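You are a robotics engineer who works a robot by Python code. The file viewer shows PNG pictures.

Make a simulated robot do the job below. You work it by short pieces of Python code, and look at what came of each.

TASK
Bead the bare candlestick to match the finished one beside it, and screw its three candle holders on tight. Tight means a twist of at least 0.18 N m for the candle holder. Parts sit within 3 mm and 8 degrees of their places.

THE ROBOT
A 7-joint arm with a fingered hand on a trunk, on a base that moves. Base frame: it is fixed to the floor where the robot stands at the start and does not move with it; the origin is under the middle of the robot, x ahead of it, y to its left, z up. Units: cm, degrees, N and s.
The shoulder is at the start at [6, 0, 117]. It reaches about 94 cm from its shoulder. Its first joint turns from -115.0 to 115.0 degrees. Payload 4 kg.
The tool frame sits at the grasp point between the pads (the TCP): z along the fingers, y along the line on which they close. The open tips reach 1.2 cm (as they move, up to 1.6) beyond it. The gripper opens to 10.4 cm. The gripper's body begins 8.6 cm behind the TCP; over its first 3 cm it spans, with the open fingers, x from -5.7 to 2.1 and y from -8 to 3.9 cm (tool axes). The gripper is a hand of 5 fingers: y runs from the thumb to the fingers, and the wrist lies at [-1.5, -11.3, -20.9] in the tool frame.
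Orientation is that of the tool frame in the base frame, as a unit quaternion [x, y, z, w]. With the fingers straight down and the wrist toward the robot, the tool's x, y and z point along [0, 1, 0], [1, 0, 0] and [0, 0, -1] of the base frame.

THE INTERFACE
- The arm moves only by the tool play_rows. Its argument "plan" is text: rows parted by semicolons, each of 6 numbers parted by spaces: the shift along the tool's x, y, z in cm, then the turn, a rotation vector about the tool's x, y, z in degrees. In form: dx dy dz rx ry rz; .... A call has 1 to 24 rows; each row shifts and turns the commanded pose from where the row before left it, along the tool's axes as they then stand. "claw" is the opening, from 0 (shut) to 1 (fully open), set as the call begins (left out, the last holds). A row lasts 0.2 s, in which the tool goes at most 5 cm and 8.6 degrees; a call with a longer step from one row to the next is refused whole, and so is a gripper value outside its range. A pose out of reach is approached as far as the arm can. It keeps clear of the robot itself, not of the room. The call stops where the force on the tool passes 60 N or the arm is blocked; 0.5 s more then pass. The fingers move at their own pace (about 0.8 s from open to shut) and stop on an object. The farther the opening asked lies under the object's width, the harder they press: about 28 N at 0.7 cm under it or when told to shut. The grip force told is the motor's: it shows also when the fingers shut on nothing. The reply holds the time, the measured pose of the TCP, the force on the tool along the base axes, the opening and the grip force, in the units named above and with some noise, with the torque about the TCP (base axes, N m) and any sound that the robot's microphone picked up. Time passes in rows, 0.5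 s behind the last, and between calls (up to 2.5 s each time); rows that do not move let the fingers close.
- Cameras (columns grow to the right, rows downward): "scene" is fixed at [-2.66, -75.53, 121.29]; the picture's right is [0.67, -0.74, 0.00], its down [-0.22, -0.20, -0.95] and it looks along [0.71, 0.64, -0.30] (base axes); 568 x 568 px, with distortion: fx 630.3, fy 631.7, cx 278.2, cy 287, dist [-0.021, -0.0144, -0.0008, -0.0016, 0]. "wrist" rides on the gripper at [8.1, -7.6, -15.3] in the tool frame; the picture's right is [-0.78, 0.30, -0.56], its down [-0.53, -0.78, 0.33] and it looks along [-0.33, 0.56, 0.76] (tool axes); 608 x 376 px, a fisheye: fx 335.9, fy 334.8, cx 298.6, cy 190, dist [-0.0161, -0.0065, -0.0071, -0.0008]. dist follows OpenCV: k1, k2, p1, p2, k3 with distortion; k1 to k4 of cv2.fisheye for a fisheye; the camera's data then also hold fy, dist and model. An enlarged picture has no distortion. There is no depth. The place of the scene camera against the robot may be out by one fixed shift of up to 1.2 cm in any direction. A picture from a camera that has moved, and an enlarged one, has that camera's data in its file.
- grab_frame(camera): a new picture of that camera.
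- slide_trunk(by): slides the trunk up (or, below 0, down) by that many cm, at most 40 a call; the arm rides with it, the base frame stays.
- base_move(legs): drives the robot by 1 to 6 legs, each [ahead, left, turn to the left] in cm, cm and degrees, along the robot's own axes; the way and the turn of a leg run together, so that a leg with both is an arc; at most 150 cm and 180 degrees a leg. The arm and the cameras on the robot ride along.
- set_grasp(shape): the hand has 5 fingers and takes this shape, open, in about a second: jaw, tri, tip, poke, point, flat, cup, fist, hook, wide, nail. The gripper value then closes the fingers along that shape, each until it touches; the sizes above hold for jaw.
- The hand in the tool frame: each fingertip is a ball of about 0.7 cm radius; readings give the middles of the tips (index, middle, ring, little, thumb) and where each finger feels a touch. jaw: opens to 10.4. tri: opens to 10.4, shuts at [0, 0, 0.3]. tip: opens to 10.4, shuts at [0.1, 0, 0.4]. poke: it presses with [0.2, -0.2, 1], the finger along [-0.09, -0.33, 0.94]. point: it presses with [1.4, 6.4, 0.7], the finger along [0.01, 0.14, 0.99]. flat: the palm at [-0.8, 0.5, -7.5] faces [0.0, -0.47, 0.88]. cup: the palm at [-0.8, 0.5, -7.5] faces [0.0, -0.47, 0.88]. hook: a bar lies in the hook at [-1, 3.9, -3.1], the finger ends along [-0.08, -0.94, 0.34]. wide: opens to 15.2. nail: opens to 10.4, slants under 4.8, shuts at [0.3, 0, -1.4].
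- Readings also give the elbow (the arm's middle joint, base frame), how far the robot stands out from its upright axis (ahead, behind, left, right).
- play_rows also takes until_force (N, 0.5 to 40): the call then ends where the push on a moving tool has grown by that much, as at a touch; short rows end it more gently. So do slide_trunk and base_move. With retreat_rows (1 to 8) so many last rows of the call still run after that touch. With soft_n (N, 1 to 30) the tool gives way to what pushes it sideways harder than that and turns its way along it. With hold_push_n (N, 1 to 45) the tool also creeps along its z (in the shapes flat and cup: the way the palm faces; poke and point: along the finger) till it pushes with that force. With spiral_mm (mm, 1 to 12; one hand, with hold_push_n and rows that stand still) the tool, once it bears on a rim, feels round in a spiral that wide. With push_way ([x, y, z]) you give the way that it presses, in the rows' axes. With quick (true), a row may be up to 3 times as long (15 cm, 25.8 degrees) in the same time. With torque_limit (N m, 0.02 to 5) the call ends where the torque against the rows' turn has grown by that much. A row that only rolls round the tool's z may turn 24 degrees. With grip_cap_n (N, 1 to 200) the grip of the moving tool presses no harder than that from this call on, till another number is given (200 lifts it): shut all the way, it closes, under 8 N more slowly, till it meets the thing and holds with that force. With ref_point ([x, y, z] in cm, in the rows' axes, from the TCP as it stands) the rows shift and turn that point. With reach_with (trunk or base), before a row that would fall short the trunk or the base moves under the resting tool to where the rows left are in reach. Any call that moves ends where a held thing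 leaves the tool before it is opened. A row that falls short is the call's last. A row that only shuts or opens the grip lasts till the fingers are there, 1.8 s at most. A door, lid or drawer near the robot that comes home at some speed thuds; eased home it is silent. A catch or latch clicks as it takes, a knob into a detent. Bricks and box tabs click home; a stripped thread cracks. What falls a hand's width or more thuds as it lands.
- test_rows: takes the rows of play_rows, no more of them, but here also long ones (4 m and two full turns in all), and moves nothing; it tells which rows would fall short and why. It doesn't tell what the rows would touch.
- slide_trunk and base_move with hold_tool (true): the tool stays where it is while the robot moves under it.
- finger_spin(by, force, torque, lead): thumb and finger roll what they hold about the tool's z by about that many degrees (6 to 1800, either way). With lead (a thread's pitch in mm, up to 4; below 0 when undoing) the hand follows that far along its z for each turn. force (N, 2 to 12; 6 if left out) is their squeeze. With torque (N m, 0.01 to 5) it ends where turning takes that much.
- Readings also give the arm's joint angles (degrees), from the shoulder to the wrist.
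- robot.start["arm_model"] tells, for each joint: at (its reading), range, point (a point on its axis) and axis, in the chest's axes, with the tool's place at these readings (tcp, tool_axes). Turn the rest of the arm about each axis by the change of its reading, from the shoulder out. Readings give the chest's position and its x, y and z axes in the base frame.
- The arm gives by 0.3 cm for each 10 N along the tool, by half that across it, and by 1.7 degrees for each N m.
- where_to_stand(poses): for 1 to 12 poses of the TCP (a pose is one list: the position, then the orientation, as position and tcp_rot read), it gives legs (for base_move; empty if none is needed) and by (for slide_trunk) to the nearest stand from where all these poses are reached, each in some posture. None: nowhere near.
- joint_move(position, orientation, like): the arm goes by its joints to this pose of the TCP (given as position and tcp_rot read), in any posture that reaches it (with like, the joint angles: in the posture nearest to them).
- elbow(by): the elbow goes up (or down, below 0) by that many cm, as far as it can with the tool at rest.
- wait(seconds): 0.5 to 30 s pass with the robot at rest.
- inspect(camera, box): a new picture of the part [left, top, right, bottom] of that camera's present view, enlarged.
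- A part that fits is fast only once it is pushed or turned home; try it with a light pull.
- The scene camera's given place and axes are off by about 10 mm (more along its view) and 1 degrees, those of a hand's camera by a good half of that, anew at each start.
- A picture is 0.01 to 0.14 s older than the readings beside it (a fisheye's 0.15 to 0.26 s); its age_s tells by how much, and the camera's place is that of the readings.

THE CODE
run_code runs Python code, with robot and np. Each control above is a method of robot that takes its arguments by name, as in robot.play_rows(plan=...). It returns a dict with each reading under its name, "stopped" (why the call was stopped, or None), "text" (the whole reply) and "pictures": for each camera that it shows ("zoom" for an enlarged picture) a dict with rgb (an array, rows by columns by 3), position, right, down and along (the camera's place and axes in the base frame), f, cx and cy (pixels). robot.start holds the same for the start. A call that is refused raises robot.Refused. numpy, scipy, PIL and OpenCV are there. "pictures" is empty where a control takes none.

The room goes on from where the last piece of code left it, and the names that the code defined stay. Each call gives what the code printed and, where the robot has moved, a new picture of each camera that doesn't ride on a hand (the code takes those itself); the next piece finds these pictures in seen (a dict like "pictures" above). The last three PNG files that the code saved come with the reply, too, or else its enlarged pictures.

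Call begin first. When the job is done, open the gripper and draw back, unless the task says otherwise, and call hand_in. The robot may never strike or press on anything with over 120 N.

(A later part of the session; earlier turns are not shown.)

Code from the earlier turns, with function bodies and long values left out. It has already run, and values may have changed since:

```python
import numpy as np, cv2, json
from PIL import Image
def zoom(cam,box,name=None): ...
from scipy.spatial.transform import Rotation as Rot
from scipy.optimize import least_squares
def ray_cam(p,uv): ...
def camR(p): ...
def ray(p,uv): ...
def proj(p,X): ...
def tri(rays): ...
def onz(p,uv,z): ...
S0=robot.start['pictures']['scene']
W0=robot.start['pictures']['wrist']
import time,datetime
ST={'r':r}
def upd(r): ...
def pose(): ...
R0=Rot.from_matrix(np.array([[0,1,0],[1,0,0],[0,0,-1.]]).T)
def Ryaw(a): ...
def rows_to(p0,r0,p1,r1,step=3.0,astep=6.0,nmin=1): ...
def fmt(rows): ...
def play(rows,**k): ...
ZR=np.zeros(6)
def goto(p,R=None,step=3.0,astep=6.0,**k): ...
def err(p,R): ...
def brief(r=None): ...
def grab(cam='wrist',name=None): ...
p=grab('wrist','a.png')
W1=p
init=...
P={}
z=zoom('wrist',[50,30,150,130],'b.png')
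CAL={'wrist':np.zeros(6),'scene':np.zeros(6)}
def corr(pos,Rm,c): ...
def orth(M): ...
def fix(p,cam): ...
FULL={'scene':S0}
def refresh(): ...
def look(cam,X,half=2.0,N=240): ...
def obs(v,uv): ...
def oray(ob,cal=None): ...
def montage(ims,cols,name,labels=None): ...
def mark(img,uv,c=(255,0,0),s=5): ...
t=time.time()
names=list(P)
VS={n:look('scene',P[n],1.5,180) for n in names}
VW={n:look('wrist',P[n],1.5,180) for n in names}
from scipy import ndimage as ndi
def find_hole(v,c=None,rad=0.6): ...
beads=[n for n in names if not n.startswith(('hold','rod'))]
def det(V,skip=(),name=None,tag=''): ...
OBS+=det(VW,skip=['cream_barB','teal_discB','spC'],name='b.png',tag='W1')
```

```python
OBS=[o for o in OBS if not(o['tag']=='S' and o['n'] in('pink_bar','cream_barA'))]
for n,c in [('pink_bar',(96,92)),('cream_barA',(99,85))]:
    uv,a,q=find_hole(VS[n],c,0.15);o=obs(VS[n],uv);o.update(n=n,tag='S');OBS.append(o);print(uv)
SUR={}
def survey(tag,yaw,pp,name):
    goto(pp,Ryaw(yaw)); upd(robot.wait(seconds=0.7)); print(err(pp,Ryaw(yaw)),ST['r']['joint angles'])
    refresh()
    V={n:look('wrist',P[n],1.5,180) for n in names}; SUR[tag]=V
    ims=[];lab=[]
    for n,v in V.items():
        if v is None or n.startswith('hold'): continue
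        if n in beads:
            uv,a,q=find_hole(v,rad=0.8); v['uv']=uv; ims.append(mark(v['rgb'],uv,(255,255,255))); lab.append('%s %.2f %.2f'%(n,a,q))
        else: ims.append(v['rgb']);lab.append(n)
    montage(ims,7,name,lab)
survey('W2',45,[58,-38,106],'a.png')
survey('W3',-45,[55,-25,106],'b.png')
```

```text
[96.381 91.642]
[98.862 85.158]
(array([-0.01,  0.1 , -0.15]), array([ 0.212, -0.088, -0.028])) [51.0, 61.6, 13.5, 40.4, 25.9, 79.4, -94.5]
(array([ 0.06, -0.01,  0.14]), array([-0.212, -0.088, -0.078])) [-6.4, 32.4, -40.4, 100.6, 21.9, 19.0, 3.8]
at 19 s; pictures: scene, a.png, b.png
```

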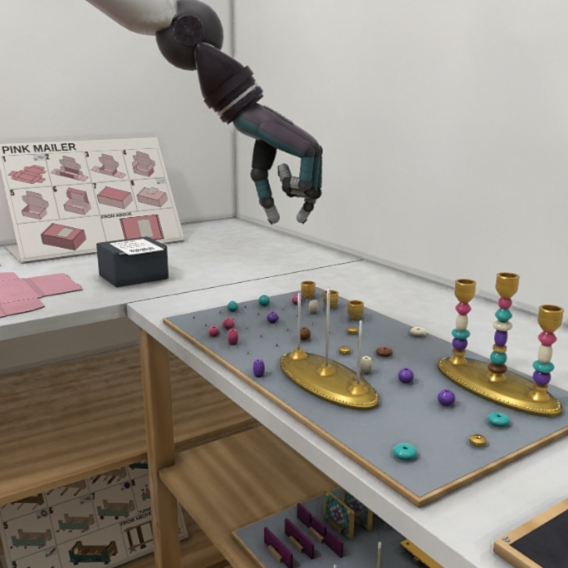

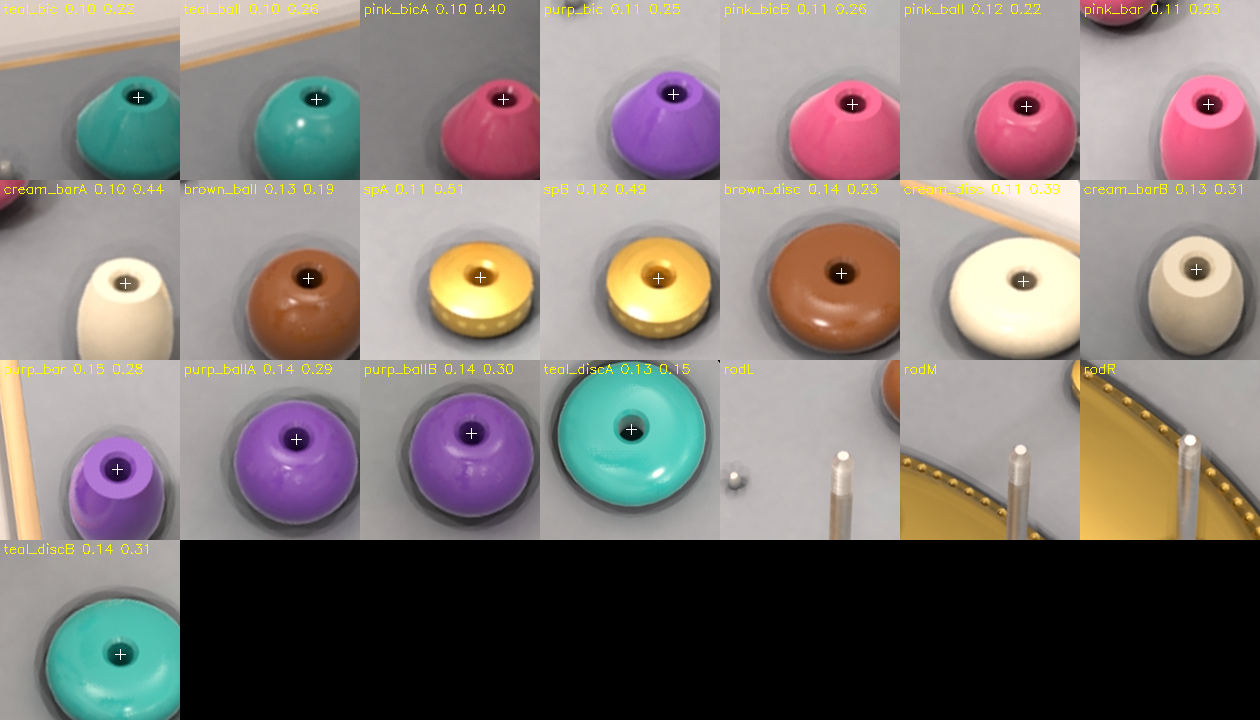

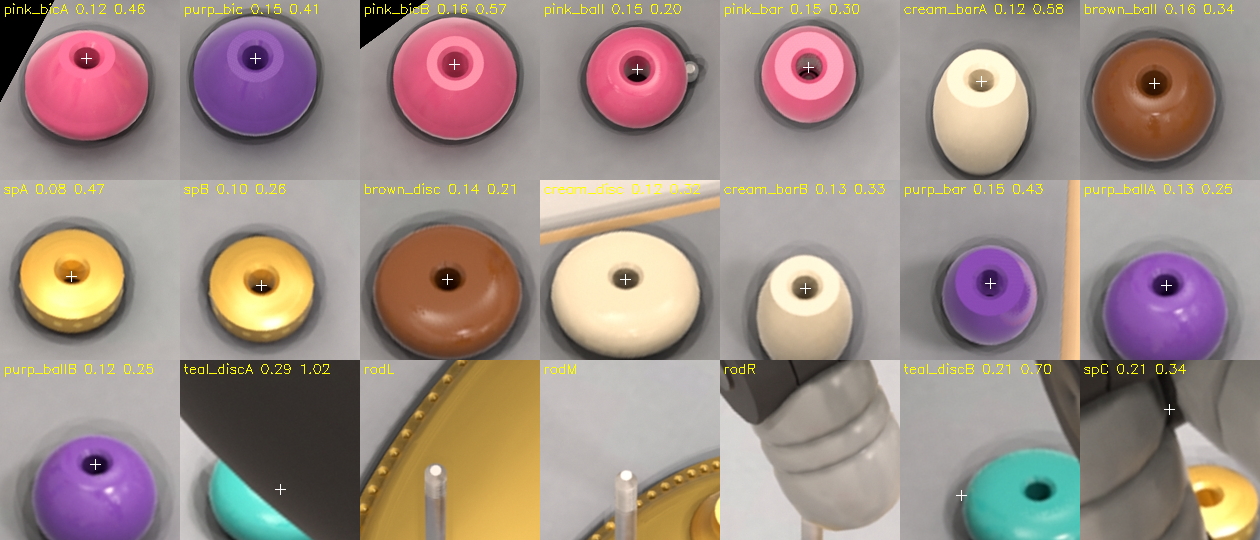

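```python
def addobs(tag,skip=(),manual={}):
    V=SUR[tag]
    for n,v in V.items():
        if v is None or n in skip: continue
        if n in manual: uv=manual[n]
        elif 'uv' in v: uv=v['uv']
        else: continue
        o=obs(v,uv);o.update(n=n,tag=tag);OBS.append(o)
addobs('W2',manual={'rodL':(123,96),'rodM':(120,90),'rodR':(110,80)})
addobs('W3',skip=['teal_discA','spC','spA','spB'],manual={'rodL':(75.5,110),'rodM':(86,116),'teal_discB':(138,131)})
def bundle(verbose=True,posefree=False):
    ns=sorted({o['n'] for o in OBS}); ns=[n for n in ns if sum(o['n']==n for o in OBS)>1]
    O=[o for o in OBS if o['n'] in ns]; idx=np.array([ns.index(o['n']) for o in O])
    pos=np.array([o['nom'][0] for o in O]);Rm=np.array([o['nom'][1] for o in O]);dc=np.array([o['dc'] for o in O]);isw=np.array([o['cam']=='wrist' for o in O])
    def res(x,raw=False):
        X=x[12:].reshape(-1,3)[idx]
        t=np.where(isw[:,None],x[3:6],x[9:12]); d=np.where(isw[:,None],Rot.from_rotvec(x[:3]).apply(dc),Rot.from_rotvec(x[6:9]).apply(dc))
        o=pos+np.einsum('nij,nj->ni',Rm,t); d=np.einsum('nij,nj->ni',Rm,d)
        v=X-o; e=v-d*(v*d).sum(1)[:,None]
        if raw: return e
        return np.r_[e.ravel()/0.03,x[:3]/0.012,x[3:6]/0.5,x[6:9]/0.02,x[9:12]/1.2]
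    x0=np.r_[CAL['wrist'],CAL['scene'],np.array([P[n] for n in ns]).ravel()]
    s=least_squares(res,x0,loss='soft_l1',f_scale=2.0)
    CAL['wrist']=s.x[:6];CAL['scene']=s.x[6:12]
    for n,X in zip(ns,s.x[12:].reshape(-1,3)): P[n]=X
    e=res(s.x,True); sd=np.sqrt(np.diag(np.linalg.inv(s.jac.T@s.jac)))
    if verbose:
        for c in CAL: print(c,np.degrees(CAL[c][:3]),CAL[c][3:])
        print('sd',np.degrees(sd[:3]),sd[3:6],np.degrees(sd[6:9]),sd[9:12])
        for t in sorted({o['tag'] for o in O}):
            m=np.array([o['tag']==t for o in O]);print(t,m.sum(),'rms %.3f'%np.sqrt((e[m]**2).sum(1).mean()),e[m].mean(0))
        for o,ee in zip(O,e):
            if np.linalg.norm(ee)>0.1: print('  out',o['tag'],o['n'],ee)
bundle()
survey('W4',0,[66,-22,104],'a.png')
survey('W5',0,[54,-52,103],'b.png')
```

```text
wrist [-0.223  0.782  0.239] [-0.864 -0.2   -0.773]
scene [0.28  0.926 0.214] [-1.763  1.59  -1.87 ]
sd [0.082 0.067 0.142] [0.351 0.23  0.465] [0.1   0.155 0.097] [0.223 0.635 0.336]
S 21 rms 0.006 [-0. -0. -0.]
W1 20 rms 0.020 [ 0.001 -0.003  0.   ]
W2 22 rms 0.011 [-0.001  0.001 -0.003]
W3 16 rms 0.026 [0.    0.002 0.004]
(array([-0.11,  0.01,  0.13]), array([ 0.324,  0.   , -0.162])) [28.2, 42.5, 3.5, 78.1, 28.6, 28.6, -47.6]
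(array([ 0.26, -0.04, -0.07]), array([ 0.162, -0.162, -0.162])) [58.6, 62.5, 8.1, 43.3, 28.3, 55.6, -68.5]
at 26 s; pictures: scene, a.png, b.png
```

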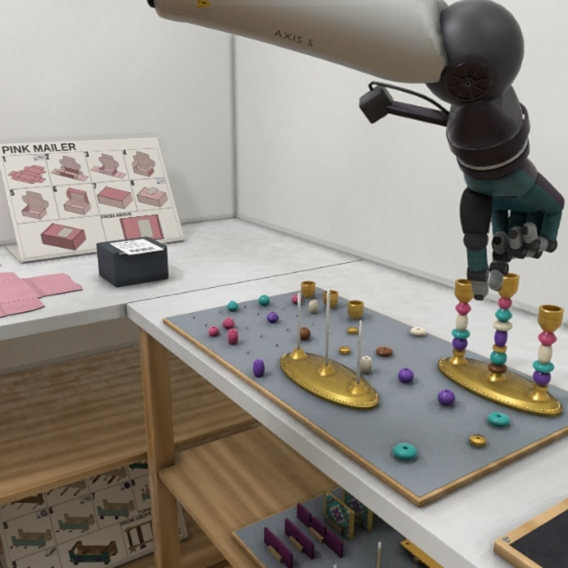

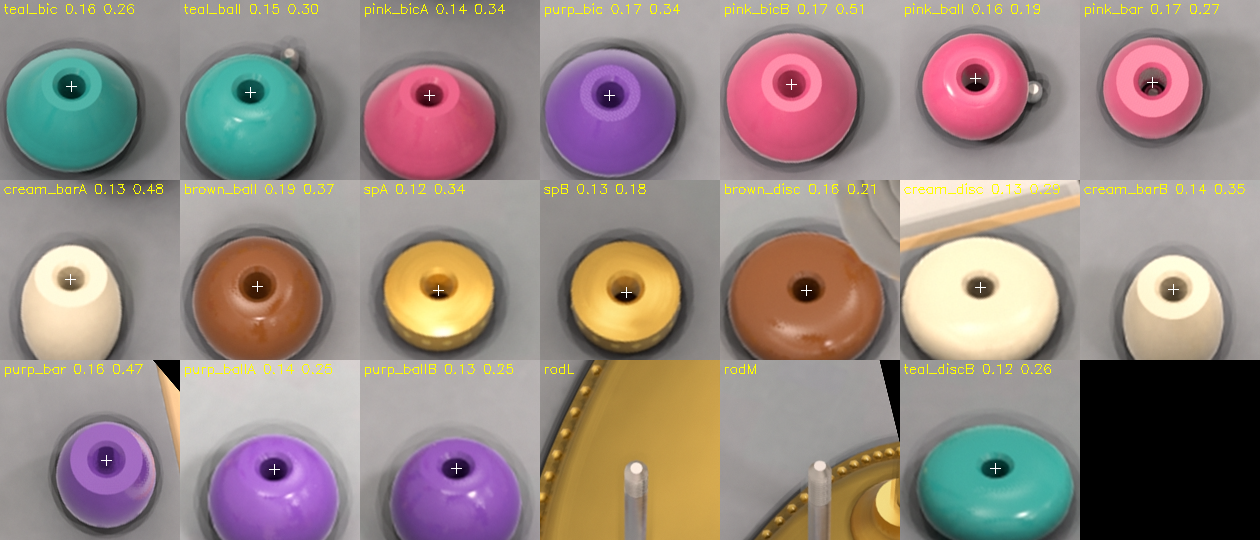

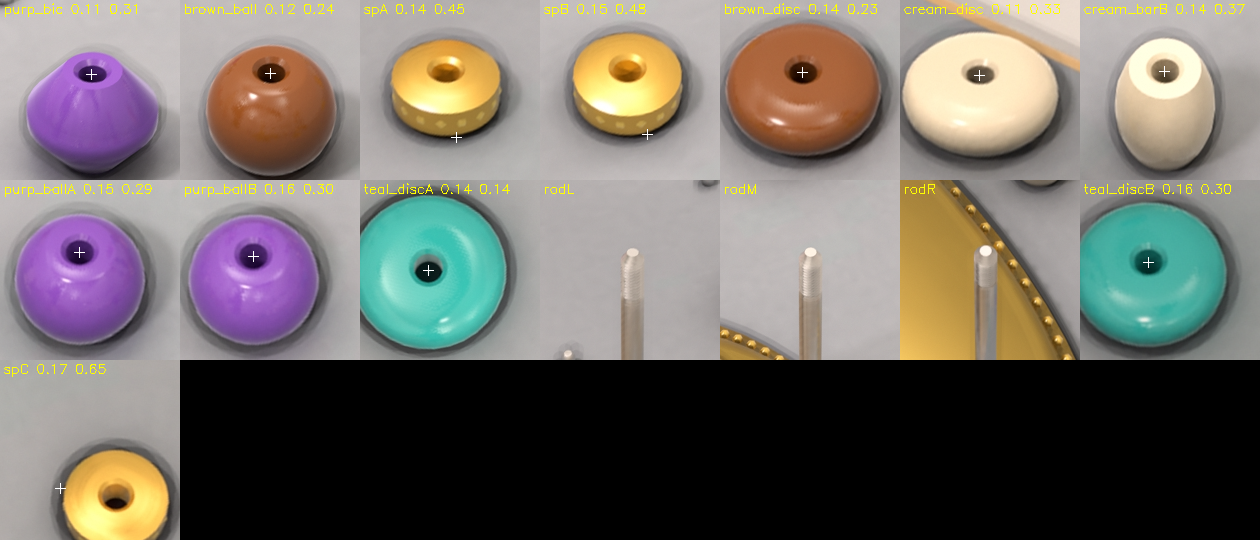

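```python
addobs('W4',manual={'rodL':(96.5,108),'rodM':(100,106),'spA':(78.5,108),'spB':(86,110)})
addobs('W5',manual={'rodL':(92.7,72.5),'rodM':(90.5,71.5),'rodR':(85.7,71),'spA':(86,71),'spB':(87.5,68),'spC':(116,138)})
bundle()
for n in names: print(n,P[n])
```

```text
wrist [ 0.036  0.414 -0.511] [ 0.353 -0.748 -1.871]
scene [-0.079  0.162 -0.009] [-0.579 -0.606 -1.904]
sd [0.044 0.039 0.03 ] [0.364 0.225 0.499] [0.092 0.053 0.071] [0.093 0.637 0.213]
S 22 rms 0.021 [-0.  0.  0.]
W1 20 rms 0.024 [-0.004  0.007 -0.004]
W2 22 rms 0.063 [-0.012  0.048  0.002]
W3 16 rms 0.088 [ 0.03   0.069 -0.004]
W4 20 rms 0.080 [-0.026 -0.065  0.012]
W5 15 rms 0.078 [ 0.031 -0.063 -0.01 ]
  out W2 purp_ballB [-0.019  0.1   -0.027]
  out W2 teal_discB [-0.016  0.128 -0.054]
  out W3 pink_bicA [-0.022  0.111  0.01 ]
  out W3 purp_bic [-0.014  0.099  0.008]
  out W3 cream_barA [-0.006  0.115  0.006]
  out W3 cream_disc [ 0.044  0.108 -0.015]
  out W4 brown_disc [-0.048 -0.088  0.021]
  out W4 purp_ballA [-0.057 -0.085  0.044]
  out W4 purp_ballB [-0.058 -0.077  0.058]
  out W4 teal_discB [-0.059 -0.065  0.059]
  out W5 purp_bic [ 0.062 -0.094 -0.053]
teal_bic [70.383  1.655 85.402]
teal_ball [76.54  -0.396 85.473]
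pink_bicA [81.178 -4.513 85.384]
purp_bic [70.861 -7.699 85.489]
pink_bicB [63.708 -4.236 85.471]
pink_ball [59.801 -4.865 85.195]
pink_bar [59.593 -9.551 86.012]
cream_barA [79.351 -9.894 85.914]
hold1 [83.832 -4.91  86.641]
hold2 [ 82.146 -11.453  86.664]
hold3 [ 80.615 -17.842  86.537]
brown_ball [ 68.5   -16.645  85.632]
spA [ 76.139 -20.755  84.447]
spB [ 68.497 -24.684  84.487]
brown_disc [ 71.9   -29.623  84.732]
cream_disc [ 82.611 -29.262  84.686]
cream_barB [ 64.627 -31.236  86.053]
purp_bar [ 53.838 -20.623  86.073]
purp_ballA [ 65.86  -36.953  85.662]
purp_ballB [ 63.65  -44.193  85.674]
teal_discA [ 49.794 -46.509  84.893]
rodL [ 60.416 -22.322  94.824]
rodM [ 58.747 -28.723  97.377]
rodR [ 57.048 -35.139  94.888]
teal_discB [ 63.515 -51.237  84.761]
spC [ 57.441 -51.383  84.607]
at 26 s; pictures: none, as the robot has not moved
```

```python
same=[('purp_ballA','purp_ballB'),('purp_ballA','brown_ball'),('purp_ballA','teal_ball'),('teal_bic','pink_bicA'),('teal_bic','pink_bicB'),('teal_bic','purp_bic'),('pink_bar','cream_barA'),('pink_bar','cream_barB'),('pink_bar','purp_bar'),('brown_disc','cream_disc'),('brown_disc','teal_discA'),('brown_disc','teal_discB'),('spA','spB'),('spA','spC'),('rodL','rodR')]
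def bundle2(sp=0.1,sr=0.2,apply=True):
    ns=sorted({o['n'] for o in OBS}); ns=[n for n in ns if sum(o['n']==n for o in OBS)>1]
    O=[o for o in OBS if o['n'] in ns]; idx=np.array([ns.index(o['n']) for o in O])
    tags=sorted({o['tag'] for o in O if o['cam']=='wrist'}); ti=np.array([tags.index(o['tag']) if o['cam']=='wrist' else len(tags) for o in O]);nt=len(tags)
    pos=np.array([o['nom'][0] for o in O]);Rm=np.array([o['nom'][1] for o in O]);dc=np.array([o['dc'] for o in O]);isw=np.array([o['cam']=='wrist' for o in O])
    sa=np.array([[ns.index(a),ns.index(b)] for a,b in same])
    def res(x,raw=False):
        pp=np.r_[x[12:12+6*nt].reshape(-1,6),np.zeros((1,6))]; XX=x[12+6*nt:].reshape(-1,3);X=XX[idx]
        t=np.where(isw[:,None],x[3:6],x[9:12]); d=np.where(isw[:,None],Rot.from_rotvec(x[:3]).apply(dc),Rot.from_rotvec(x[6:9]).apply(dc))
        o=pos+np.einsum('nij,nj->ni',Rm,t)+pp[ti,3:]; d=Rot.from_rotvec(pp[ti,:3]).apply(np.einsum('nij,nj->ni',Rm,d))
        v=X-o; e=v-d*(v*d).sum(1)[:,None]
        if raw: return e
        return np.r_[e.ravel()/0.015,x[:3]/0.01,x[3:6]/0.4,x[6:9]/0.017,x[9:12]/1.2,pp[:-1,:3].ravel()/np.radians(sr),pp[:-1,3:].ravel()/sp,(XX[sa[:,0],2]-XX[sa[:,1],2])/0.02]
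    x0=np.r_[np.zeros(12),np.zeros(6*nt),np.array([P[n] for n in ns]).ravel()]
    s=least_squares(res,x0)
    e=res(s.x,True); sd=np.sqrt(np.diag(np.linalg.inv(s.jac.T@s.jac)))
    print('cost',s.cost,'w',np.degrees(s.x[:3]),s.x[3:6],'s',np.degrees(s.x[6:9]),s.x[9:12]);print('sd',np.degrees(sd[:3]),sd[3:6],np.degrees(sd[6:9]),sd[9:12])
    for k,t in enumerate(tags):
        q=s.x[12+6*k:18+6*k];m=ti==k;print(t,np.degrees(q[:3]),q[3:],'rms %.3f'%np.sqrt((e[m]**2).sum(1).mean()))
    print('S rms %.3f'%np.sqrt((e[~isw]**2).sum(1).mean()))
    if apply:
        CAL['wrist']=s.x[:6];CAL['scene']=s.x[6:12]
        for n,X in zip(ns,s.x[12+6*nt:].reshape(-1,3)): P[n]=X
bundle2(0.15,0.2)
for n in names: print(n,P[n])
```

```text
cost 19.416247642706608 w [ 0.19   0.559 -0.459] [-0.539 -0.106 -0.482] s [ 0.186  0.167 -0.096] [-0.423  1.29  -1.111]
sd [0.173 0.131 0.216] [0.247 0.193 0.306] [0.032 0.254 0.093] [0.394 0.394 0.444]
W1 [ 0.007 -0.068 -0.05 ] [-0.02  0.01 -0.09] rms 0.005
W2 [0.007 0.028 0.01 ] [-0.025 -0.016 -0.038] rms 0.006
W3 [0.022 0.002 0.105] [0.101 0.051 0.043] rms 0.004
W4 [-0.063  0.011 -0.026] [-0.086 -0.107  0.086] rms 0.006
W5 [-0.06  -0.01  -0.007] [0.052 0.071 0.013] rms 0.014
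S rms 0.006
teal_bic [70.312  1.276 84.079]
teal_ball [76.407 -0.767 84.181]
pink_bicA [81.023 -4.809 84.083]
purp_bic [70.847 -7.955 84.074]
pink_bicB [63.723 -4.512 84.075]
pink_ball [59.85  -5.132 83.778]
pink_bar [59.647 -9.778 84.573]
cream_barA [ 79.242 -10.136  84.57 ]
hold1 [83.832 -4.91  86.641]
hold2 [ 82.146 -11.453  86.664]
hold3 [ 80.615 -17.842  86.537]
brown_ball [ 68.522 -16.834  84.179]
spA [ 76.08  -20.954  83.071]
spB [ 68.497 -24.854  83.072]
brown_disc [ 71.917 -29.736  83.283]
cream_disc [ 82.561 -29.379  83.284]
cream_barB [ 64.683 -31.348  84.57 ]
purp_bar [ 53.94  -20.769  84.578]
purp_ballA [ 65.911 -37.031  84.179]
purp_ballB [ 63.713 -44.24   84.18 ]
teal_discA [ 49.954 -46.527  83.287]
rodL [ 60.464 -22.474  93.271]
rodM [ 58.8   -28.839  95.795]
rodR [ 57.136 -35.214  93.279]
teal_discB [ 63.58  -51.262  83.285]
spC [ 57.573 -51.419  83.069]
at 26 s; pictures: none, as the robot has not moved
```

```python
def fine(p,R,tol=0.025,n=3,**k):
    for i in range(n):
        e,a=err(p,R)
        if np.linalg.norm(e)<tol and np.linalg.norm(a)<0.2: break
        p0,r0=pose(); rows=rows_to(p0,r0,np.array(p,float),R if np.linalg.norm(a)>=0.2 else r0)
        play(rows+[ZR],**k)
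    return err(p,R)
def tipsW():
    p0,r0=pose(); f=np.array(ST['r']['fingertips']); return p0+r0.apply(f[0]),p0+r0.apply(f[4])
def circ(v,X,rad,img=None,c=(255,255,0)):
    img=np.ascontiguousarray((v['rgb'] if img is None else img).copy())
    u=proj(v,X)[0]; D=np.linalg.norm(X-v['position'])
    cv2.circle(img,(int(round(u[0]*16)),int(round(u[1]*16))),int(round(16*rad*v['f']/D)),c,1,cv2.LINE_AA,4); return img
ims=[];TV=[]
for yaw in (0,-48,42):
    pp=[58,-29,102]
    goto([*pose()[0][:2],104]); goto([58,-29,104],Ryaw(yaw));goto(pp); print(fine(pp,Ryaw(yaw)),ST['r']['joint angles']); upd(robot.wait(seconds=0.5));brief();refresh()
    a,b=tipsW()
    for cam in('scene','wrist'):
        v=look(cam,pose()[0],3.2,420); TV.append((v,a,b)); ims.append(circ(v,b,0.7,circ(v,a,0.7)))
montage([ims[i] for i in(0,2,4,1,3,5)],3,'a.png')
```

```text
(array([0.05, 0.12, 0.04]), array([-0.162,  0.324,  0.324])) [44.2, 40.2, 10.8, 86.3, 32.7, 27.8, -63.8]
{'clock': 32.7, 'position': [58.02, -28.91, 102.06], 'tcp_rot': [0.705, 0.709, -0.003, -0.001], 'force': [0.4, -0.3, -0.9], 'mean force': [-0.11, -0.23, 0.34], 'wrist_torque': [0.02, -0.03, 0.03], 'width': 2.06, 'finger_force': 0.1} tips [-0.01, 1.68, 0.41] [-0.04, -1.83, 0.41] {}
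(array([-0.03,  0.04, -0.04]), array([-0.148,  0.066, -0.057])) [0.9, 42.2, -36.4, 92.1, 26.8, 18.3, 2.7]
{'clock': 39.1, 'position': [57.98, -28.99, 101.96], 'tcp_rot': [0.934, 0.358, -0.001, 0.001], 'force': [0.2, -0.8, -0.1], 'mean force': [-0.36, 0.05, 0.32], 'wrist_torque': [0.01, 0.01, 0.0], 'width': 2.06, 'finger_force': 0.0} tips [-0.01, 1.68, 0.41] [-0.04, -1.83, 0.41] {}
(array([0.11, 0.24, 0.02]), array([-0.221,  0.349, -0.309])) [51.5, 52.2, 21.1, 67.0, 23.2, 58.5, -92.4]
{'clock': 47.0, 'position': [58.11, -28.77, 102.02], 'tcp_rot': [0.41, 0.912, -0.003, -0.001], 'force': [0.2, 0.3, -0.4], 'mean force': [0.34, -0.39, 0.29], 'wrist_torque': [-0.01, 0.02, 0.0], 'width': 2.06, 'finger_force': 0.0} tips [-0.01, 1.68, 0.41] [-0.04, -1.83, 0.41] {}
at 47 s; pictures: scene, a.png
```

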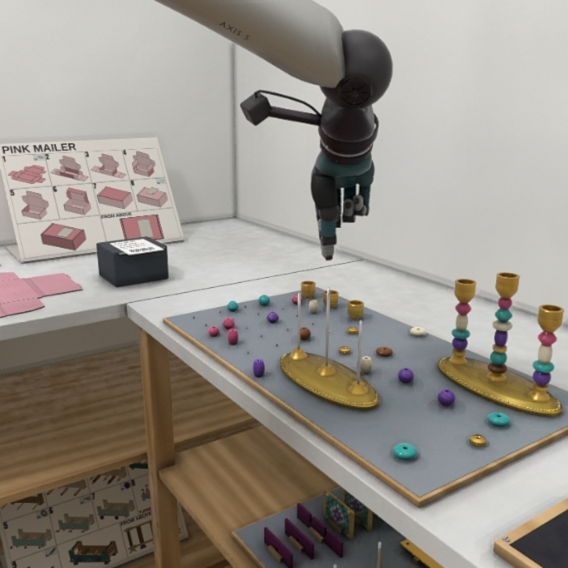

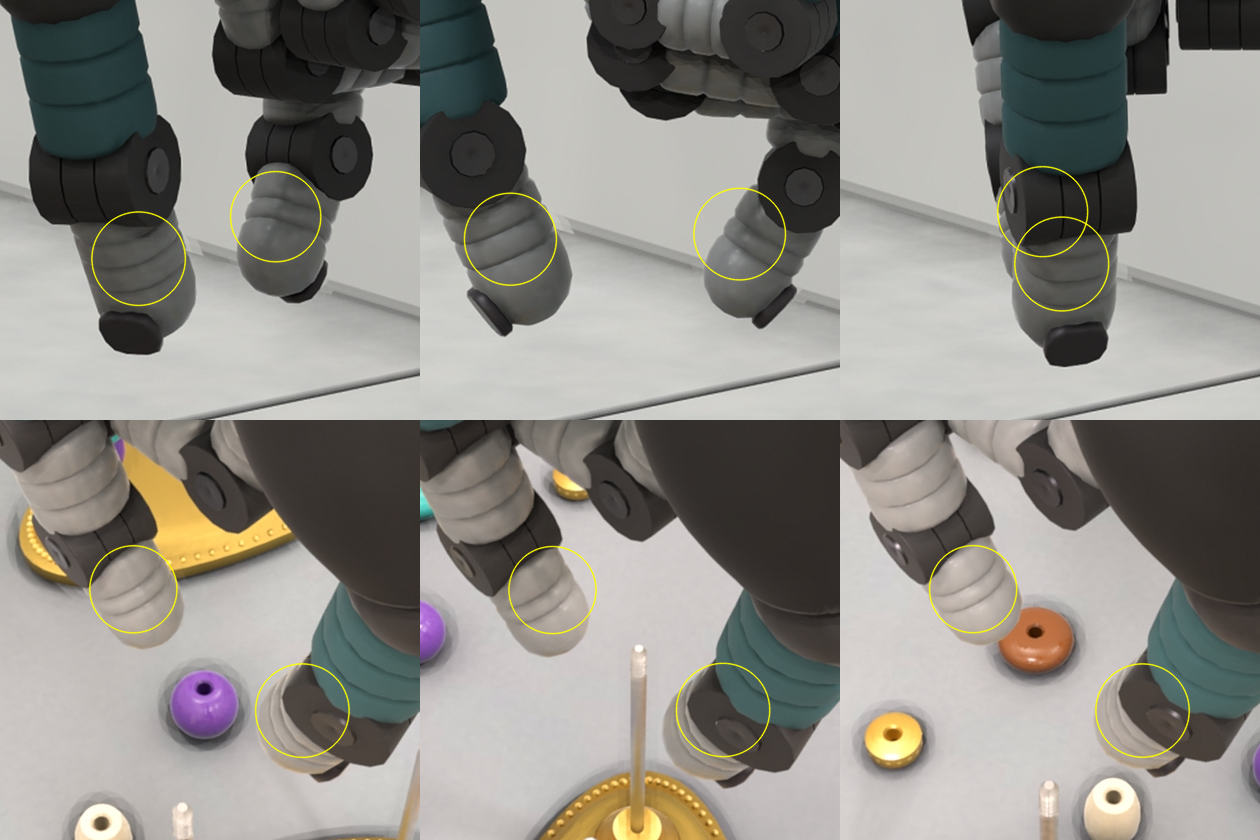

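```python
for v,a,b in TV[1::2]:
    pos,Rm=v['nom']; print(v['X'],pos-v['X'], np.linalg.norm(pos-v['X']), Rm.T@(v['X']-pos))
def step(d,rv=(0,0,0),nz=1,**k):
    p0,r0=pose(); 
    return play([np.r_[r0.inv().apply(d),r0.inv().apply(rv)]]+[ZR]*nz,**k)
for d in [(0,0,0),(0,-0.1,0),(0,-0.1,0),(0,-0.1,0),(0,-0.1,0),(0,0,0),(0,0.1,0),(0,0.1,0),(0,0.1,0),(0,0.1,0),(0.1,0,0),(0.1,0,0),(0.1,0,0),(-0.1,0,0),(-0.1,0,0),(-0.1,0,0)]:
    p0,r0=pose(); r=step(d); p1,r1=pose(); print(d,p1-p0,p1,np.degrees((r1*r0.inv()).as_rotvec()),r['joint angles'])
```

```text
[ 58.02 -28.91 102.06] [-7.77  8.11 15.48] 19.125255553848167 [-0.031  3.429 18.815]
[ 57.98 -28.99 101.96] [ 1.04 11.27 15.29] 19.02310700174922 [ 0.143  3.59  18.681]
[ 58.11 -28.77 102.02] [-11.     0.99  15.45] 18.99164553165418 [-0.076  3.466 18.673]
(0, 0, 0) [0.   0.01 0.  ] [ 58.11 -28.76 102.02] [0. 0. 0.] [51.5, 52.1, 21.1, 67.1, 23.2, 58.4, -92.3]
(0, -0.1, 0) [ 0.    0.   -0.04] [ 58.11 -28.76 101.98] [0. 0. 0.] [51.5, 52.3, 21.1, 66.8, 23.1, 58.6, -92.3]
(0, -0.1, 0) [-0.03 -0.24  0.01] [ 58.08 -29.   101.99] [0. 0. 0.] [51.6, 52.3, 21.1, 66.7, 23.1, 58.7, -92.3]
(0, -0.1, 0) [-0.13 -0.09  0.08] [ 57.95 -29.09 102.07] [0. 0. 0.] [51.7, 52.5, 21.1, 66.5, 23.1, 58.7, -92.4]
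(0, -0.1, 0) [-0.01 -0.04  0.01] [ 57.94 -29.13 102.08] [0. 0. 0.] [51.7, 52.5, 21.1, 66.4, 23.1, 58.8, -92.4]
(0, 0, 0) [ 0.05 -0.1   0.  ] [ 57.99 -29.23 102.08] [0. 0. 0.] [51.7, 52.6, 21.1, 66.3, 23.1, 58.9, -92.4]
(0, 0.1, 0) [ 0.    0.05 -0.01] [ 57.99 -29.18 102.07] [0. 0. 0.] [51.7, 52.5, 21.1, 66.4, 23.1, 58.8, -92.4]
(0, 0.1, 0) [-0.05  0.05 -0.03] [ 57.94 -29.13 102.04] [0. 0. 0.] [51.7, 52.4, 21.1, 66.6, 23.1, 58.7, -92.4]
(0, 0.1, 0) [ 0.13  0.04 -0.03] [ 58.07 -29.09 102.01] [0. 0. 0.] [51.6, 52.3, 21.1, 66.8, 23.1, 58.6, -92.3]
(0, 0.1, 0) [0.01 0.35 0.  ] [ 58.08 -28.74 102.01] [0. 0. 0.] [51.6, 52.2, 21.1, 66.9, 23.1, 58.5, -92.3]
(0.1, 0, 0) [ 0.01 -0.01 -0.03] [ 58.09 -28.75 101.98] [0. 0. 0.] [51.5, 52.3, 21.1, 66.8, 23.1, 58.5, -92.2]
(0.1, 0, 0) [ 0.18 -0.27 -0.06] [ 58.27 -29.02 101.92] [0. 0. 0.] [51.3, 52.5, 21.1, 66.4, 23.1, 58.6, -92.1]
(0.1, 0, 0) [0.2  0.17 0.09] [ 58.47 -28.85 102.01] [0. 0. 0.] [51.2, 52.6, 21.1, 66.3, 23.0, 58.6, -92.0]
(-0.1, 0, 0) [-0.19  0.04  0.03] [ 58.28 -28.81 102.04] [0. 0. 0.] [51.3, 52.5, 21.1, 66.5, 23.1, 58.5, -92.1]
(-0.1, 0, 0) [-0.06  0.    0.09] [ 58.22 -28.81 102.13] [0. 0. 0.] [51.4, 52.4, 21.1, 66.7, 23.1, 58.5, -92.2]
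(-0.1, 0, 0) [-0.14 -0.07 -0.17] [ 58.08 -28.88 101.96] [0. 0. 0.] [51.5, 52.2, 21.2, 66.9, 23.1, 58.4, -92.3]
at 56 s; pictures: scene
```

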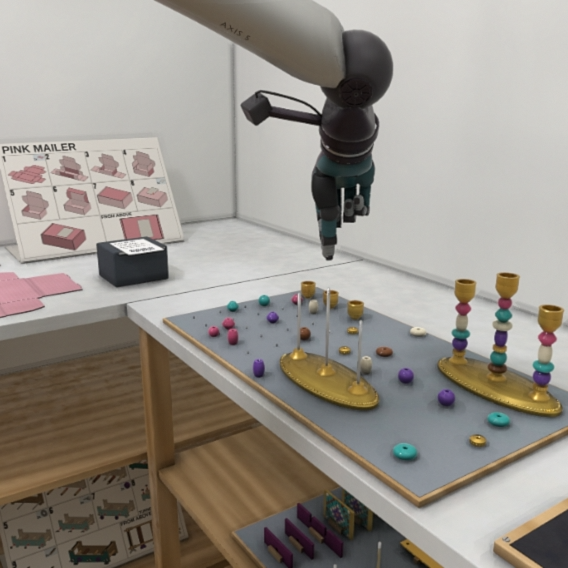

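```python
Xf=np.array([58,-29,101.5]); rt=np.array(S0['right'])
def shift_between(a,b):
    a=cv2.cvtColor(a,cv2.COLOR_RGB2GRAY).astype(np.float32);b=cv2.cvtColor(b,cv2.COLOR_RGB2GRAY).astype(np.float32)
    return a,b
def track(tpl,img):
    m=cv2.matchTemplate(cv2.cvtColor(img,cv2.COLOR_RGB2GRAY),cv2.cvtColor(tpl,cv2.COLOR_RGB2GRAY),cv2.TM_CCOEFF_NORMED)
    y,x=np.unravel_index(m.argmax(),m.shape)
    dx=0.5*(m[y,x-1]-m[y,x+1])/(m[y,x-1]-2*m[y,x]+m[y,x+1]) if 0<x<m.shape[1]-1 else 0
    dy=0.5*(m[y-1,x]-m[y+1,x])/(m[y-1,x]-2*m[y,x]+m[y+1,x]) if 0<y<m.shape[0]-1 else 0
    return np.array([x+dx,y+dy]),m.max()
v0=look('scene',Xf,2.5,300); tpl=v0['rgb'][60:220,90:210]; u0,_=track(tpl,v0['rgb']); pa=pose()[0]; ca=refresh()['position']; cum=np.zeros(3)
for k in [1,1,1,1,0,-1,-1,-1,-1,-1,1,-0.5,0.5,0.5]:
    d=0.1*k*v0['right']; cum+=d; step(d,nz=2)
    v=look('scene',Xf,2.5,300);u,q=track(tpl,v['rgb']); c=refresh()['position']
    B=np.array([v0['right'],v0['down']])
    print('cmd',B@cum,'true',(u-u0)/v0['ppc'],'read',B@(pose()[0]-pa),'camread',B@(c-ca),round(q,3))
```

```text
cmd [0.1 0. ] true [ 0.126 -0.014] read [ 0.065 -0.121] camread [-0.052  0.028] 0.996
cmd [0.2 0. ] true [ 0.157 -0.016] read [ 0.124 -0.209] camread [0.02  0.068] 0.996
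cmd [0.3 0. ] true [ 0.294 -0.018] read [ 0.192 -0.079] camread [0.208 0.043] 0.994
cmd [0.4 0. ] true [ 0.443 -0.015] read [ 0.42 -0.15] camread [0.267 0.116] 0.99
cmd [0.4 0. ] true [ 0.437 -0.01 ] read [ 0.414 -0.148] camread [0.267 0.125] 0.99
cmd [0.3 0. ] true [0.287 0.027] read [0.283 0.011] camread [0.185 0.015] 0.995
cmd [0.2 0. ] true [0.226 0.001] read [ 0.192 -0.071] camread [0.055 0.14 ] 0.995
cmd [ 0.1 -0. ] true [ 0.049 -0.014] read [-0.02  -0.136] camread [-0.108  0.018] 0.999
cmd [ 0. -0.] true [ 0.042 -0.01 ] read [-0.034 -0.135] camread [-0.122  0.018] 0.996
cmd [-0.1 -0. ] true [-0.134 -0.023] read [-0.205 -0.073] camread [-0.248  0.024] 0.998
cmd [ 0. -0.] true [ 0.013 -0.017] read [-0.009 -0.065] camread [-0.077  0.018] 0.999
cmd [-0.05 -0.  ] true [-0.059  0.068] read [ 0.066 -0.073] camread [-0.18   0.155] 0.996
cmd [ 0. -0.] true [-0.037  0.054] read [ 0.086 -0.095] camread [-0.154  0.141] 0.998
cmd [ 0.05 -0.  ] true [0.015 0.061] read [ 0.002 -0.082] camread [-0.123  0.065] 0.998
at 66 s; pictures: scene, 272_zoom.png, 275_zoom.png, 278_zoom.png
```

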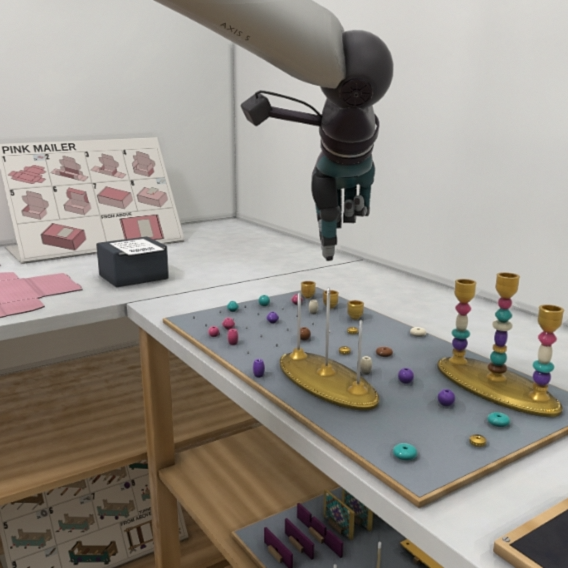

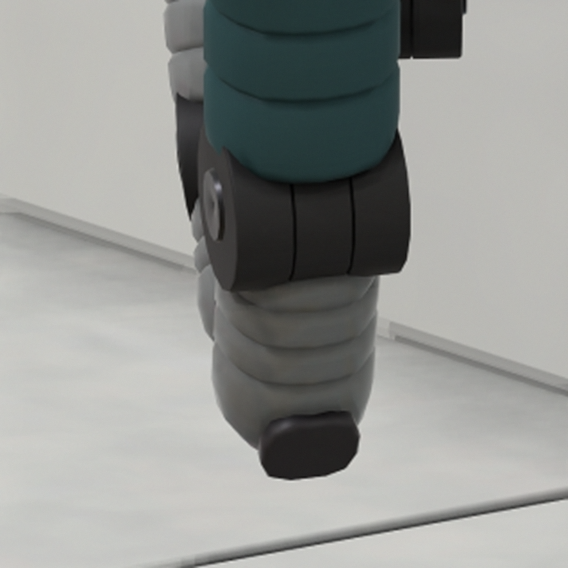

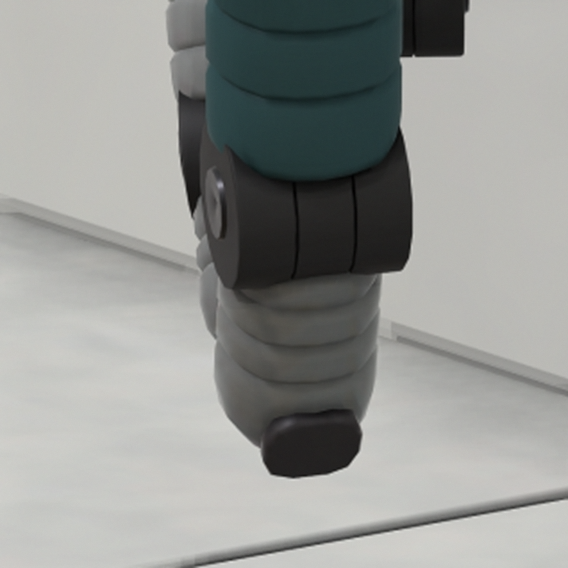

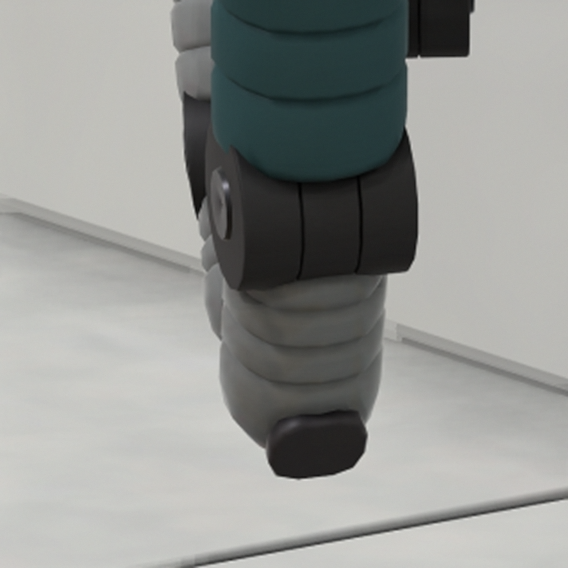

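```python
# gauge shift from the fingertip views
Rct0=orth(R0.inv().as_matrix()@camR(W0)); Ct0=np.array([8.13,-7.63,-15.34])
dz=0.59
CAL['wrist'][3:]+=Rct0.T@np.array([0,0,-dz]); CAL['scene'][3:]+=orth(camR(S0)).T@np.array([0,0,dz])
for n in P:
    if not n.startswith('hold'): P[n]=P[n]+[0,0,dz]
CMD={'p':pose()[0],'R':pose()[1],'n':1}
def sync(r,hard=False):
    pm,Rm=np.array(r['position'],float),Rot.from_quat(r['tcp_rot'])
    CMD['n']=1 if hard else CMD['n']+1
    g=max(1/CMD['n'],0.08)
    CMD['p']=CMD['p']+g*(pm-CMD['p']); CMD['R']=Rot.from_rotvec(g*(Rm*CMD['R'].inv()).as_rotvec())*CMD['R']
def play(rows,filt=True,**k):
    r=upd(robot.play_rows(plan=fmt(rows),**k))
    for w in rows:
        CMD['p']=CMD['p']+CMD['R'].apply(w[:3]); CMD['R']=CMD['R']*Rot.from_rotvec(np.radians(w[3:]))
    e=np.linalg.norm(np.array(r['position'])-CMD['p'])
    if r['stopped'] or 'hold_push_n' in k or 'soft_n' in k or e>0.6:
        if r['stopped'] or e>0.6: print('STOP/RESYNC:',r['stopped'],round(e,2))
        sync(r,True)
    elif filt and np.abs(np.array(rows)).sum()>0.3: sync(r)
    for key in r:
        if 'sound' in key or 'heard' in key: print('SOUND',r[key])
    return r
def cp(): return CMD['p'].copy(),CMD['R']
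def goto(p,R=None,step=3.0,astep=6.0,nz=0,**k):
    p0,r0=cp(); R=r0 if R is None else R
    rows=rows_to(p0,r0,np.array(p,float),R,step,astep)+[ZR]*nz
    for i in range(0,len(rows),24):
        r=play(rows[i:i+24],**k)
        if r['stopped']: break
    return r
def rel(d,step=3.0,**k): return goto(cp()[0]+np.array(d,float),None,step,**k)
goto([56,-29,108],R0)
r=upd(robot.base_move(legs=[[14,-20,0]],hold_tool=True)); print(r['text']); sync(r,True)
p=grab('wrist','a.png')
```

```text
clock: 73.2
position: [56.28, -28.73, 108.11]
tcp_rot: [0.706, 0.708, -0.003, 0.0]
force: [-0.3, 0.7, 0.7]
wrist_torque: [-0.04, 0.03, 0.01]
width: 2.06
finger_force: 0.1
shape: tip
fingertips: [[-0.01, 1.68, 0.41], [-1.0, -0.37, -4.72], [-2.5, -0.66, -5.59], [-3.54, -0.83, -6.17], [-0.04, -1.83, 0.41]]
joint angles: [43.4, 0.7, 20.8, 130.5, 43.9, 19.1, -61.1]
elbow: [20.58, -20.21, 151.85]
trunk travel left (down, up): [-75.0, 24.0]
robot x, y, heading: [14.35, -20.17, 0.1]
stands out: [46.4, 27.6, 27.6, 27.6]
chest position: [14.17, -19.85, 116.96]
chest axes: [[1.0, 0.0008, -0.0007], [-0.0008, 1.0, -0.0004], [0.0007, 0.0004, 1.0]]
at 73 s; pictures: scene, a.png
```

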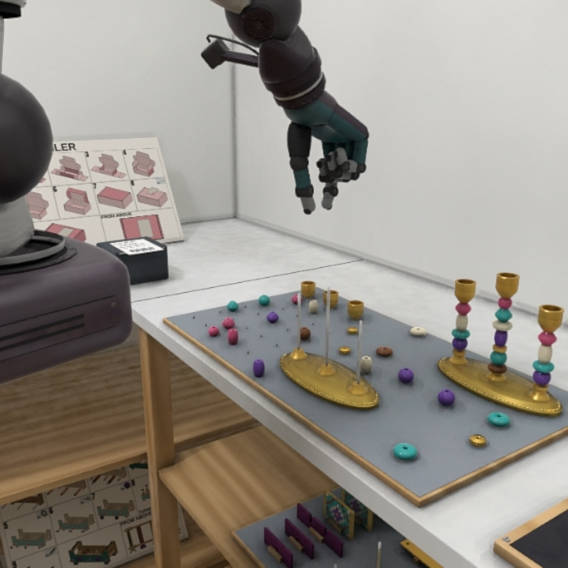

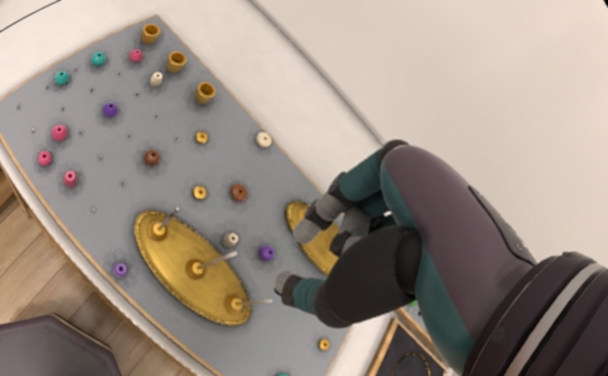

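```python
def wcam_nom(p=None,R=None):
    if p is None: p,R=cp()
    return p+R.apply(Ct0), R.as_matrix()@Rct0
def visible(n,margin=25):
    F=fix(FULL['wrist'],'wrist'); u=proj(F,P[n])[0]
    if not(margin<u[0]<608-margin and margin<u[1]<376-margin): return False
    if (P[n]-F['position'])@F['along']<5: return False
    poly=np.array([[255,300],[262,255],[278,215],[320,170],[390,125],[470,150],[608,230],[608,376],[400,376],[300,335]],np.int32)
    return cv2.pointPolygonTest(poly,(float(u[0]),float(u[1])),True)<-8
TOUR=[]
def tour(yaw,pp,k=7):
    goto(pp,Ryaw(yaw),nz=2,filt=False); refresh()
    c=[n for n in beads if not n.startswith('sp') and visible(n)]
    if len(c)>k: c=[c[i] for i in np.round(np.linspace(0,len(c)-1,k)).astype(int)]
    V={n:look('wrist',P[n],1.0,120) for n in c}
    for n,v in V.items(): v['uv'],v['a'],v['q']=find_hole(v,rad=0.5)
    TOUR.append(dict(cmd=cp(),meas=pose(),cam=(np.array(FULL['wrist']['position']),orth(camR(FULL['wrist']))),V=V))
    print(yaw,pose()[0]-cp()[0],np.degrees((pose()[1]*cp()[1].inv()).as_rotvec()),ST['r']['joint angles'],len(c))
for yaw,pp in [(0,[60,-29,103]),(40,[62,-25,104]),(80,[62,-22,104]),(75,[66,-10,100]),(20,[70,-14,96]),(-30,[70,-14,97]),(-80,[66,-16,103]),(-50,[62,-34,104]),(-15,[58,-44,103]),(0,[62,-24,104])]:
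    tour(yaw,pp)
ims=[mark(v['rgb'],v['uv'],(255,255,255)) for T in TOUR for v in T['V'].values()]
montage(ims,11,'a.png',['%d %s'%(i,n) for i,T in enumerate(TOUR) for n in T['V']])
```

```text
0 [-0.14  0.08 -0.17] [ 0.162  0.    -0.162] [46.0, 15.1, 27.7, 127.5, 54.4, 7.1, -73.4] 7
40 [ 0.01 -0.09 -0.21] [ 0.    -0.    -0.158] [49.7, 23.4, 32.8, 115.4, 39.2, 31.6, -92.5] 7
80 [ 0.11  0.   -0.08] [-0.     0.    -0.098] [45.8, 33.4, 35.8, 102.0, 22.4, 54.8, -108.0] 5
75 [-0.11  0.01 -0.05] [ 0.212 -0.144 -0.061] [28.6, 39.4, 35.1, 101.4, 24.4, 37.9, -95.6] 4
20 [-0.08  0.04  0.03] [-0.038 -0.254  0.204] [19.8, 37.3, 25.2, 111.3, 43.8, -1.0, -68.2] 7
-30 [-0.09 -0.04 -0.13] [ 0.099  0.057 -0.098] [-10.1, 34.1, 5.5, 109.6, 103.9, -28.6, -68.9] 5
-80 [ 0.12  0.19 -0.03] [-0.074 -0.467  0.098] [-13.1, 31.6, 8.1, 99.7, 134.0, -65.2, -53.4] 7
-50 [-0.03  0.06 -0.14] [ 0.049 -0.47  -0.122] [11.1, 16.8, 0.0, 120.7, 116.6, -24.8, -85.8] 5
-15 [-0.01 -0.05 -0.3 ] [-0.     0.     0.046] [87.6, 30.8, 56.2, 119.3, 130.9, -11.3, -162.5] 5
0 [-0.11  0.06 -0.15] [ 0.243 -0.243 -0.   ] [56.7, 19.4, 51.6, 126.2, 116.8, -8.8, -131.4] 7
at 95 s; pictures: scene, a.png
```

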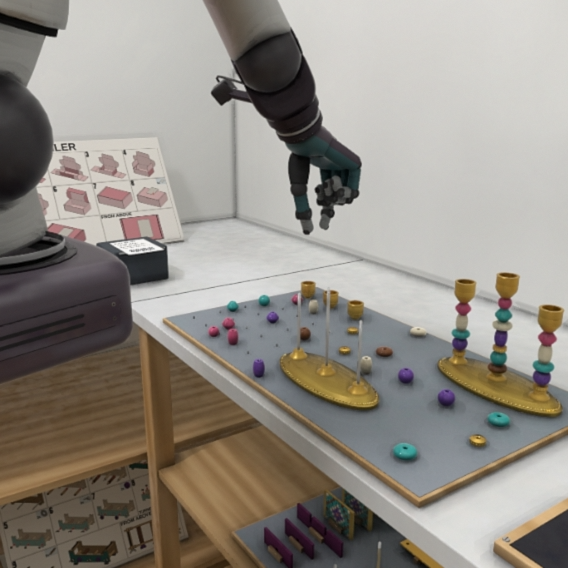

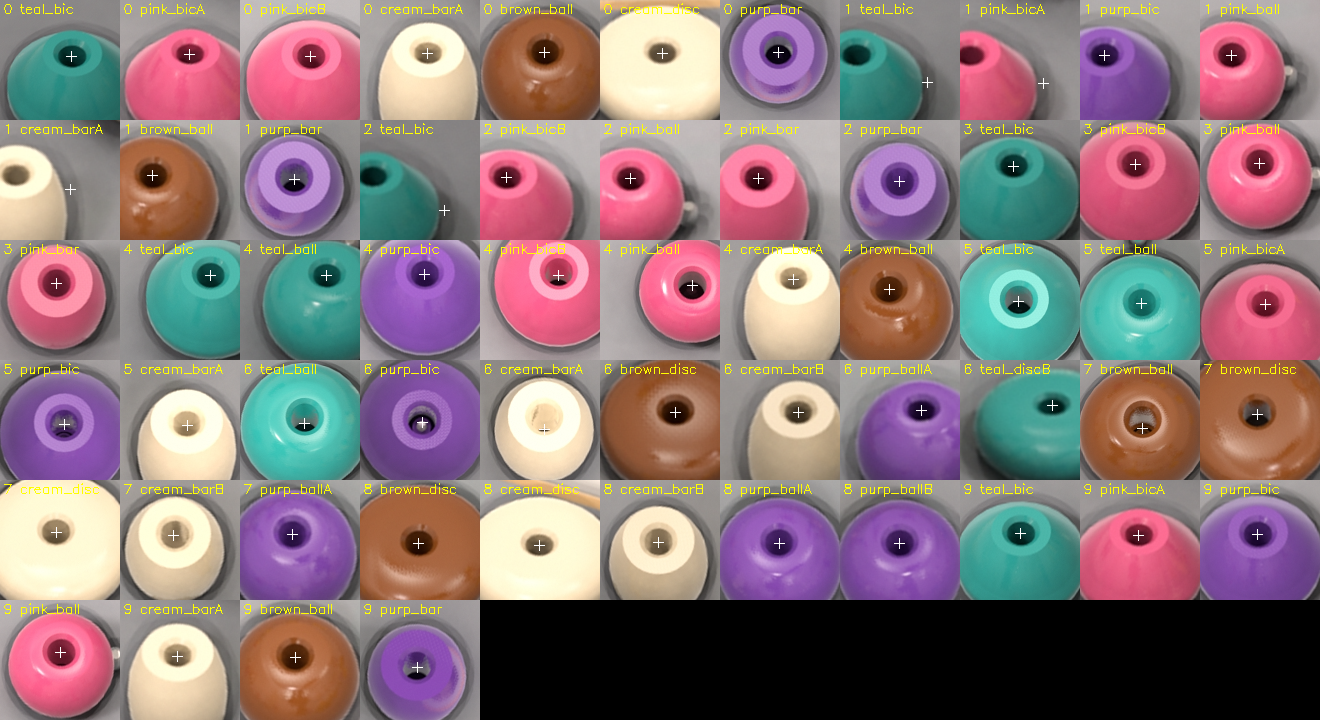

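```python
man={(1,'teal_bic'):(17,55),(1,'pink_bicA'):(11,55),(1,'cream_barA'):(16,55),(2,'teal_bic'):(13,56)}
drop={(6,'cream_barA'),(7,'brown_ball'),(6,'purp_bic'),(6,'teal_ball'),(5,'purp_bic'),(4,'pink_bicB')}
for i,T in enumerate(TOUR):
    T['obs']=[]
    for n,v in T['V'].items():
        if (i,n) in drop: continue
        if (i,n) in man: v['uv']=find_hole(v,man[i,n],0.1)[0]
        o=obs(v,v['uv']);o.update(n=n,tag='T%d'%i);T['obs'].append(o)
    O=T['obs'];rs=[oray(o) for o in O];X=np.array([P[o['n']] for o in O]);o0=rs[0][0];D=np.array([r[1] for r in rs])
    def res(x):
        d=Rot.from_rotvec(x[:3]).apply(D);v=X-(o0+x[3:]);e=v-d*(v*d).sum(1)[:,None]
        return np.r_[e.ravel()/0.02,x[:3]/0.02,x[3:]/0.3]
    s=least_squares(res,np.zeros(6))
    pn,Rn=wcam_nom(*T['cmd'])
    print(i,'fit rot',np.degrees(s.x[:3]),'t',s.x[3:],'rms %.3f'%(0.02*np.sqrt((s.fun[:-6]**2).sum()/len(O))),'| read-cmd',T['cam'][0]-pn,np.degrees(Rot.from_matrix(T['cam'][1]@Rn.T).as_rotvec()))
```

```text
0 fit rot [0.013 0.143 0.16 ] t [-0.068 -0.009  0.073] rms 0.007 | read-cmd [-0.12 -0.04 -0.08] [ 0.207 -0.05  -0.156]
1 fit rot [ 0.022 -0.111 -1.312] t [-0.068 -0.013 -0.182] rms 0.007 | read-cmd [-0.019  0.077 -0.03 ] [-0.031  0.097 -0.08 ]
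2 fit rot [ 0.089  0.083 -1.648] t [-0.141  0.048 -0.106] rms 0.005 | read-cmd [ 0.021 -0.078 -0.02 ] [ 0.025 -0.068 -0.044]
3 fit rot [-0.281 -0.036 -0.04 ] t [-0.138 -0.123  0.066] rms 0.003 | read-cmd [ 0.088 -0.074 -0.12 ] [ 0.302 -0.068  0.175]
4 fit rot [-0.003  0.138  1.37 ] t [-0.397 -0.217  0.057] rms 0.005 | read-cmd [ 0.12 -0.   -0.14] [-0.041 -0.282  0.045]
5 fit rot [-0.108 -0.033  0.46 ] t [0.039 0.02  0.042] rms 0.004 | read-cmd [-0.067  0.144 -0.12 ] [ 0.002 -0.067 -0.191]
6 fit rot [0.267 0.028 0.725] t [-0.014 -0.15  -0.095] rms 0.003 | read-cmd [-0.092  0.224  0.02 ] [-0.162 -0.587 -0.062]
7 fit rot [ 0.118  0.175 -0.284] t [ 0.046 -0.013 -0.03 ] rms 0.008 | read-cmd [-0.043 -0.031 -0.14 ] [ 0.133 -0.467 -0.032]
8 fit rot [-0.023 -0.157  0.033] t [-0.078 -0.015  0.04 ] rms 0.001 | read-cmd [-0.074 -0.028 -0.28 ] [-0.036 -0.005 -0.052]
9 fit rot [-0.018  0.043  0.134] t [-0.03  -0.104  0.012] rms 0.004 | read-cmd [-0.15  0.09 -0.18] [ 0.249 -0.429 -0.194]
at 95 s; pictures: none, as the robot has not moved
```

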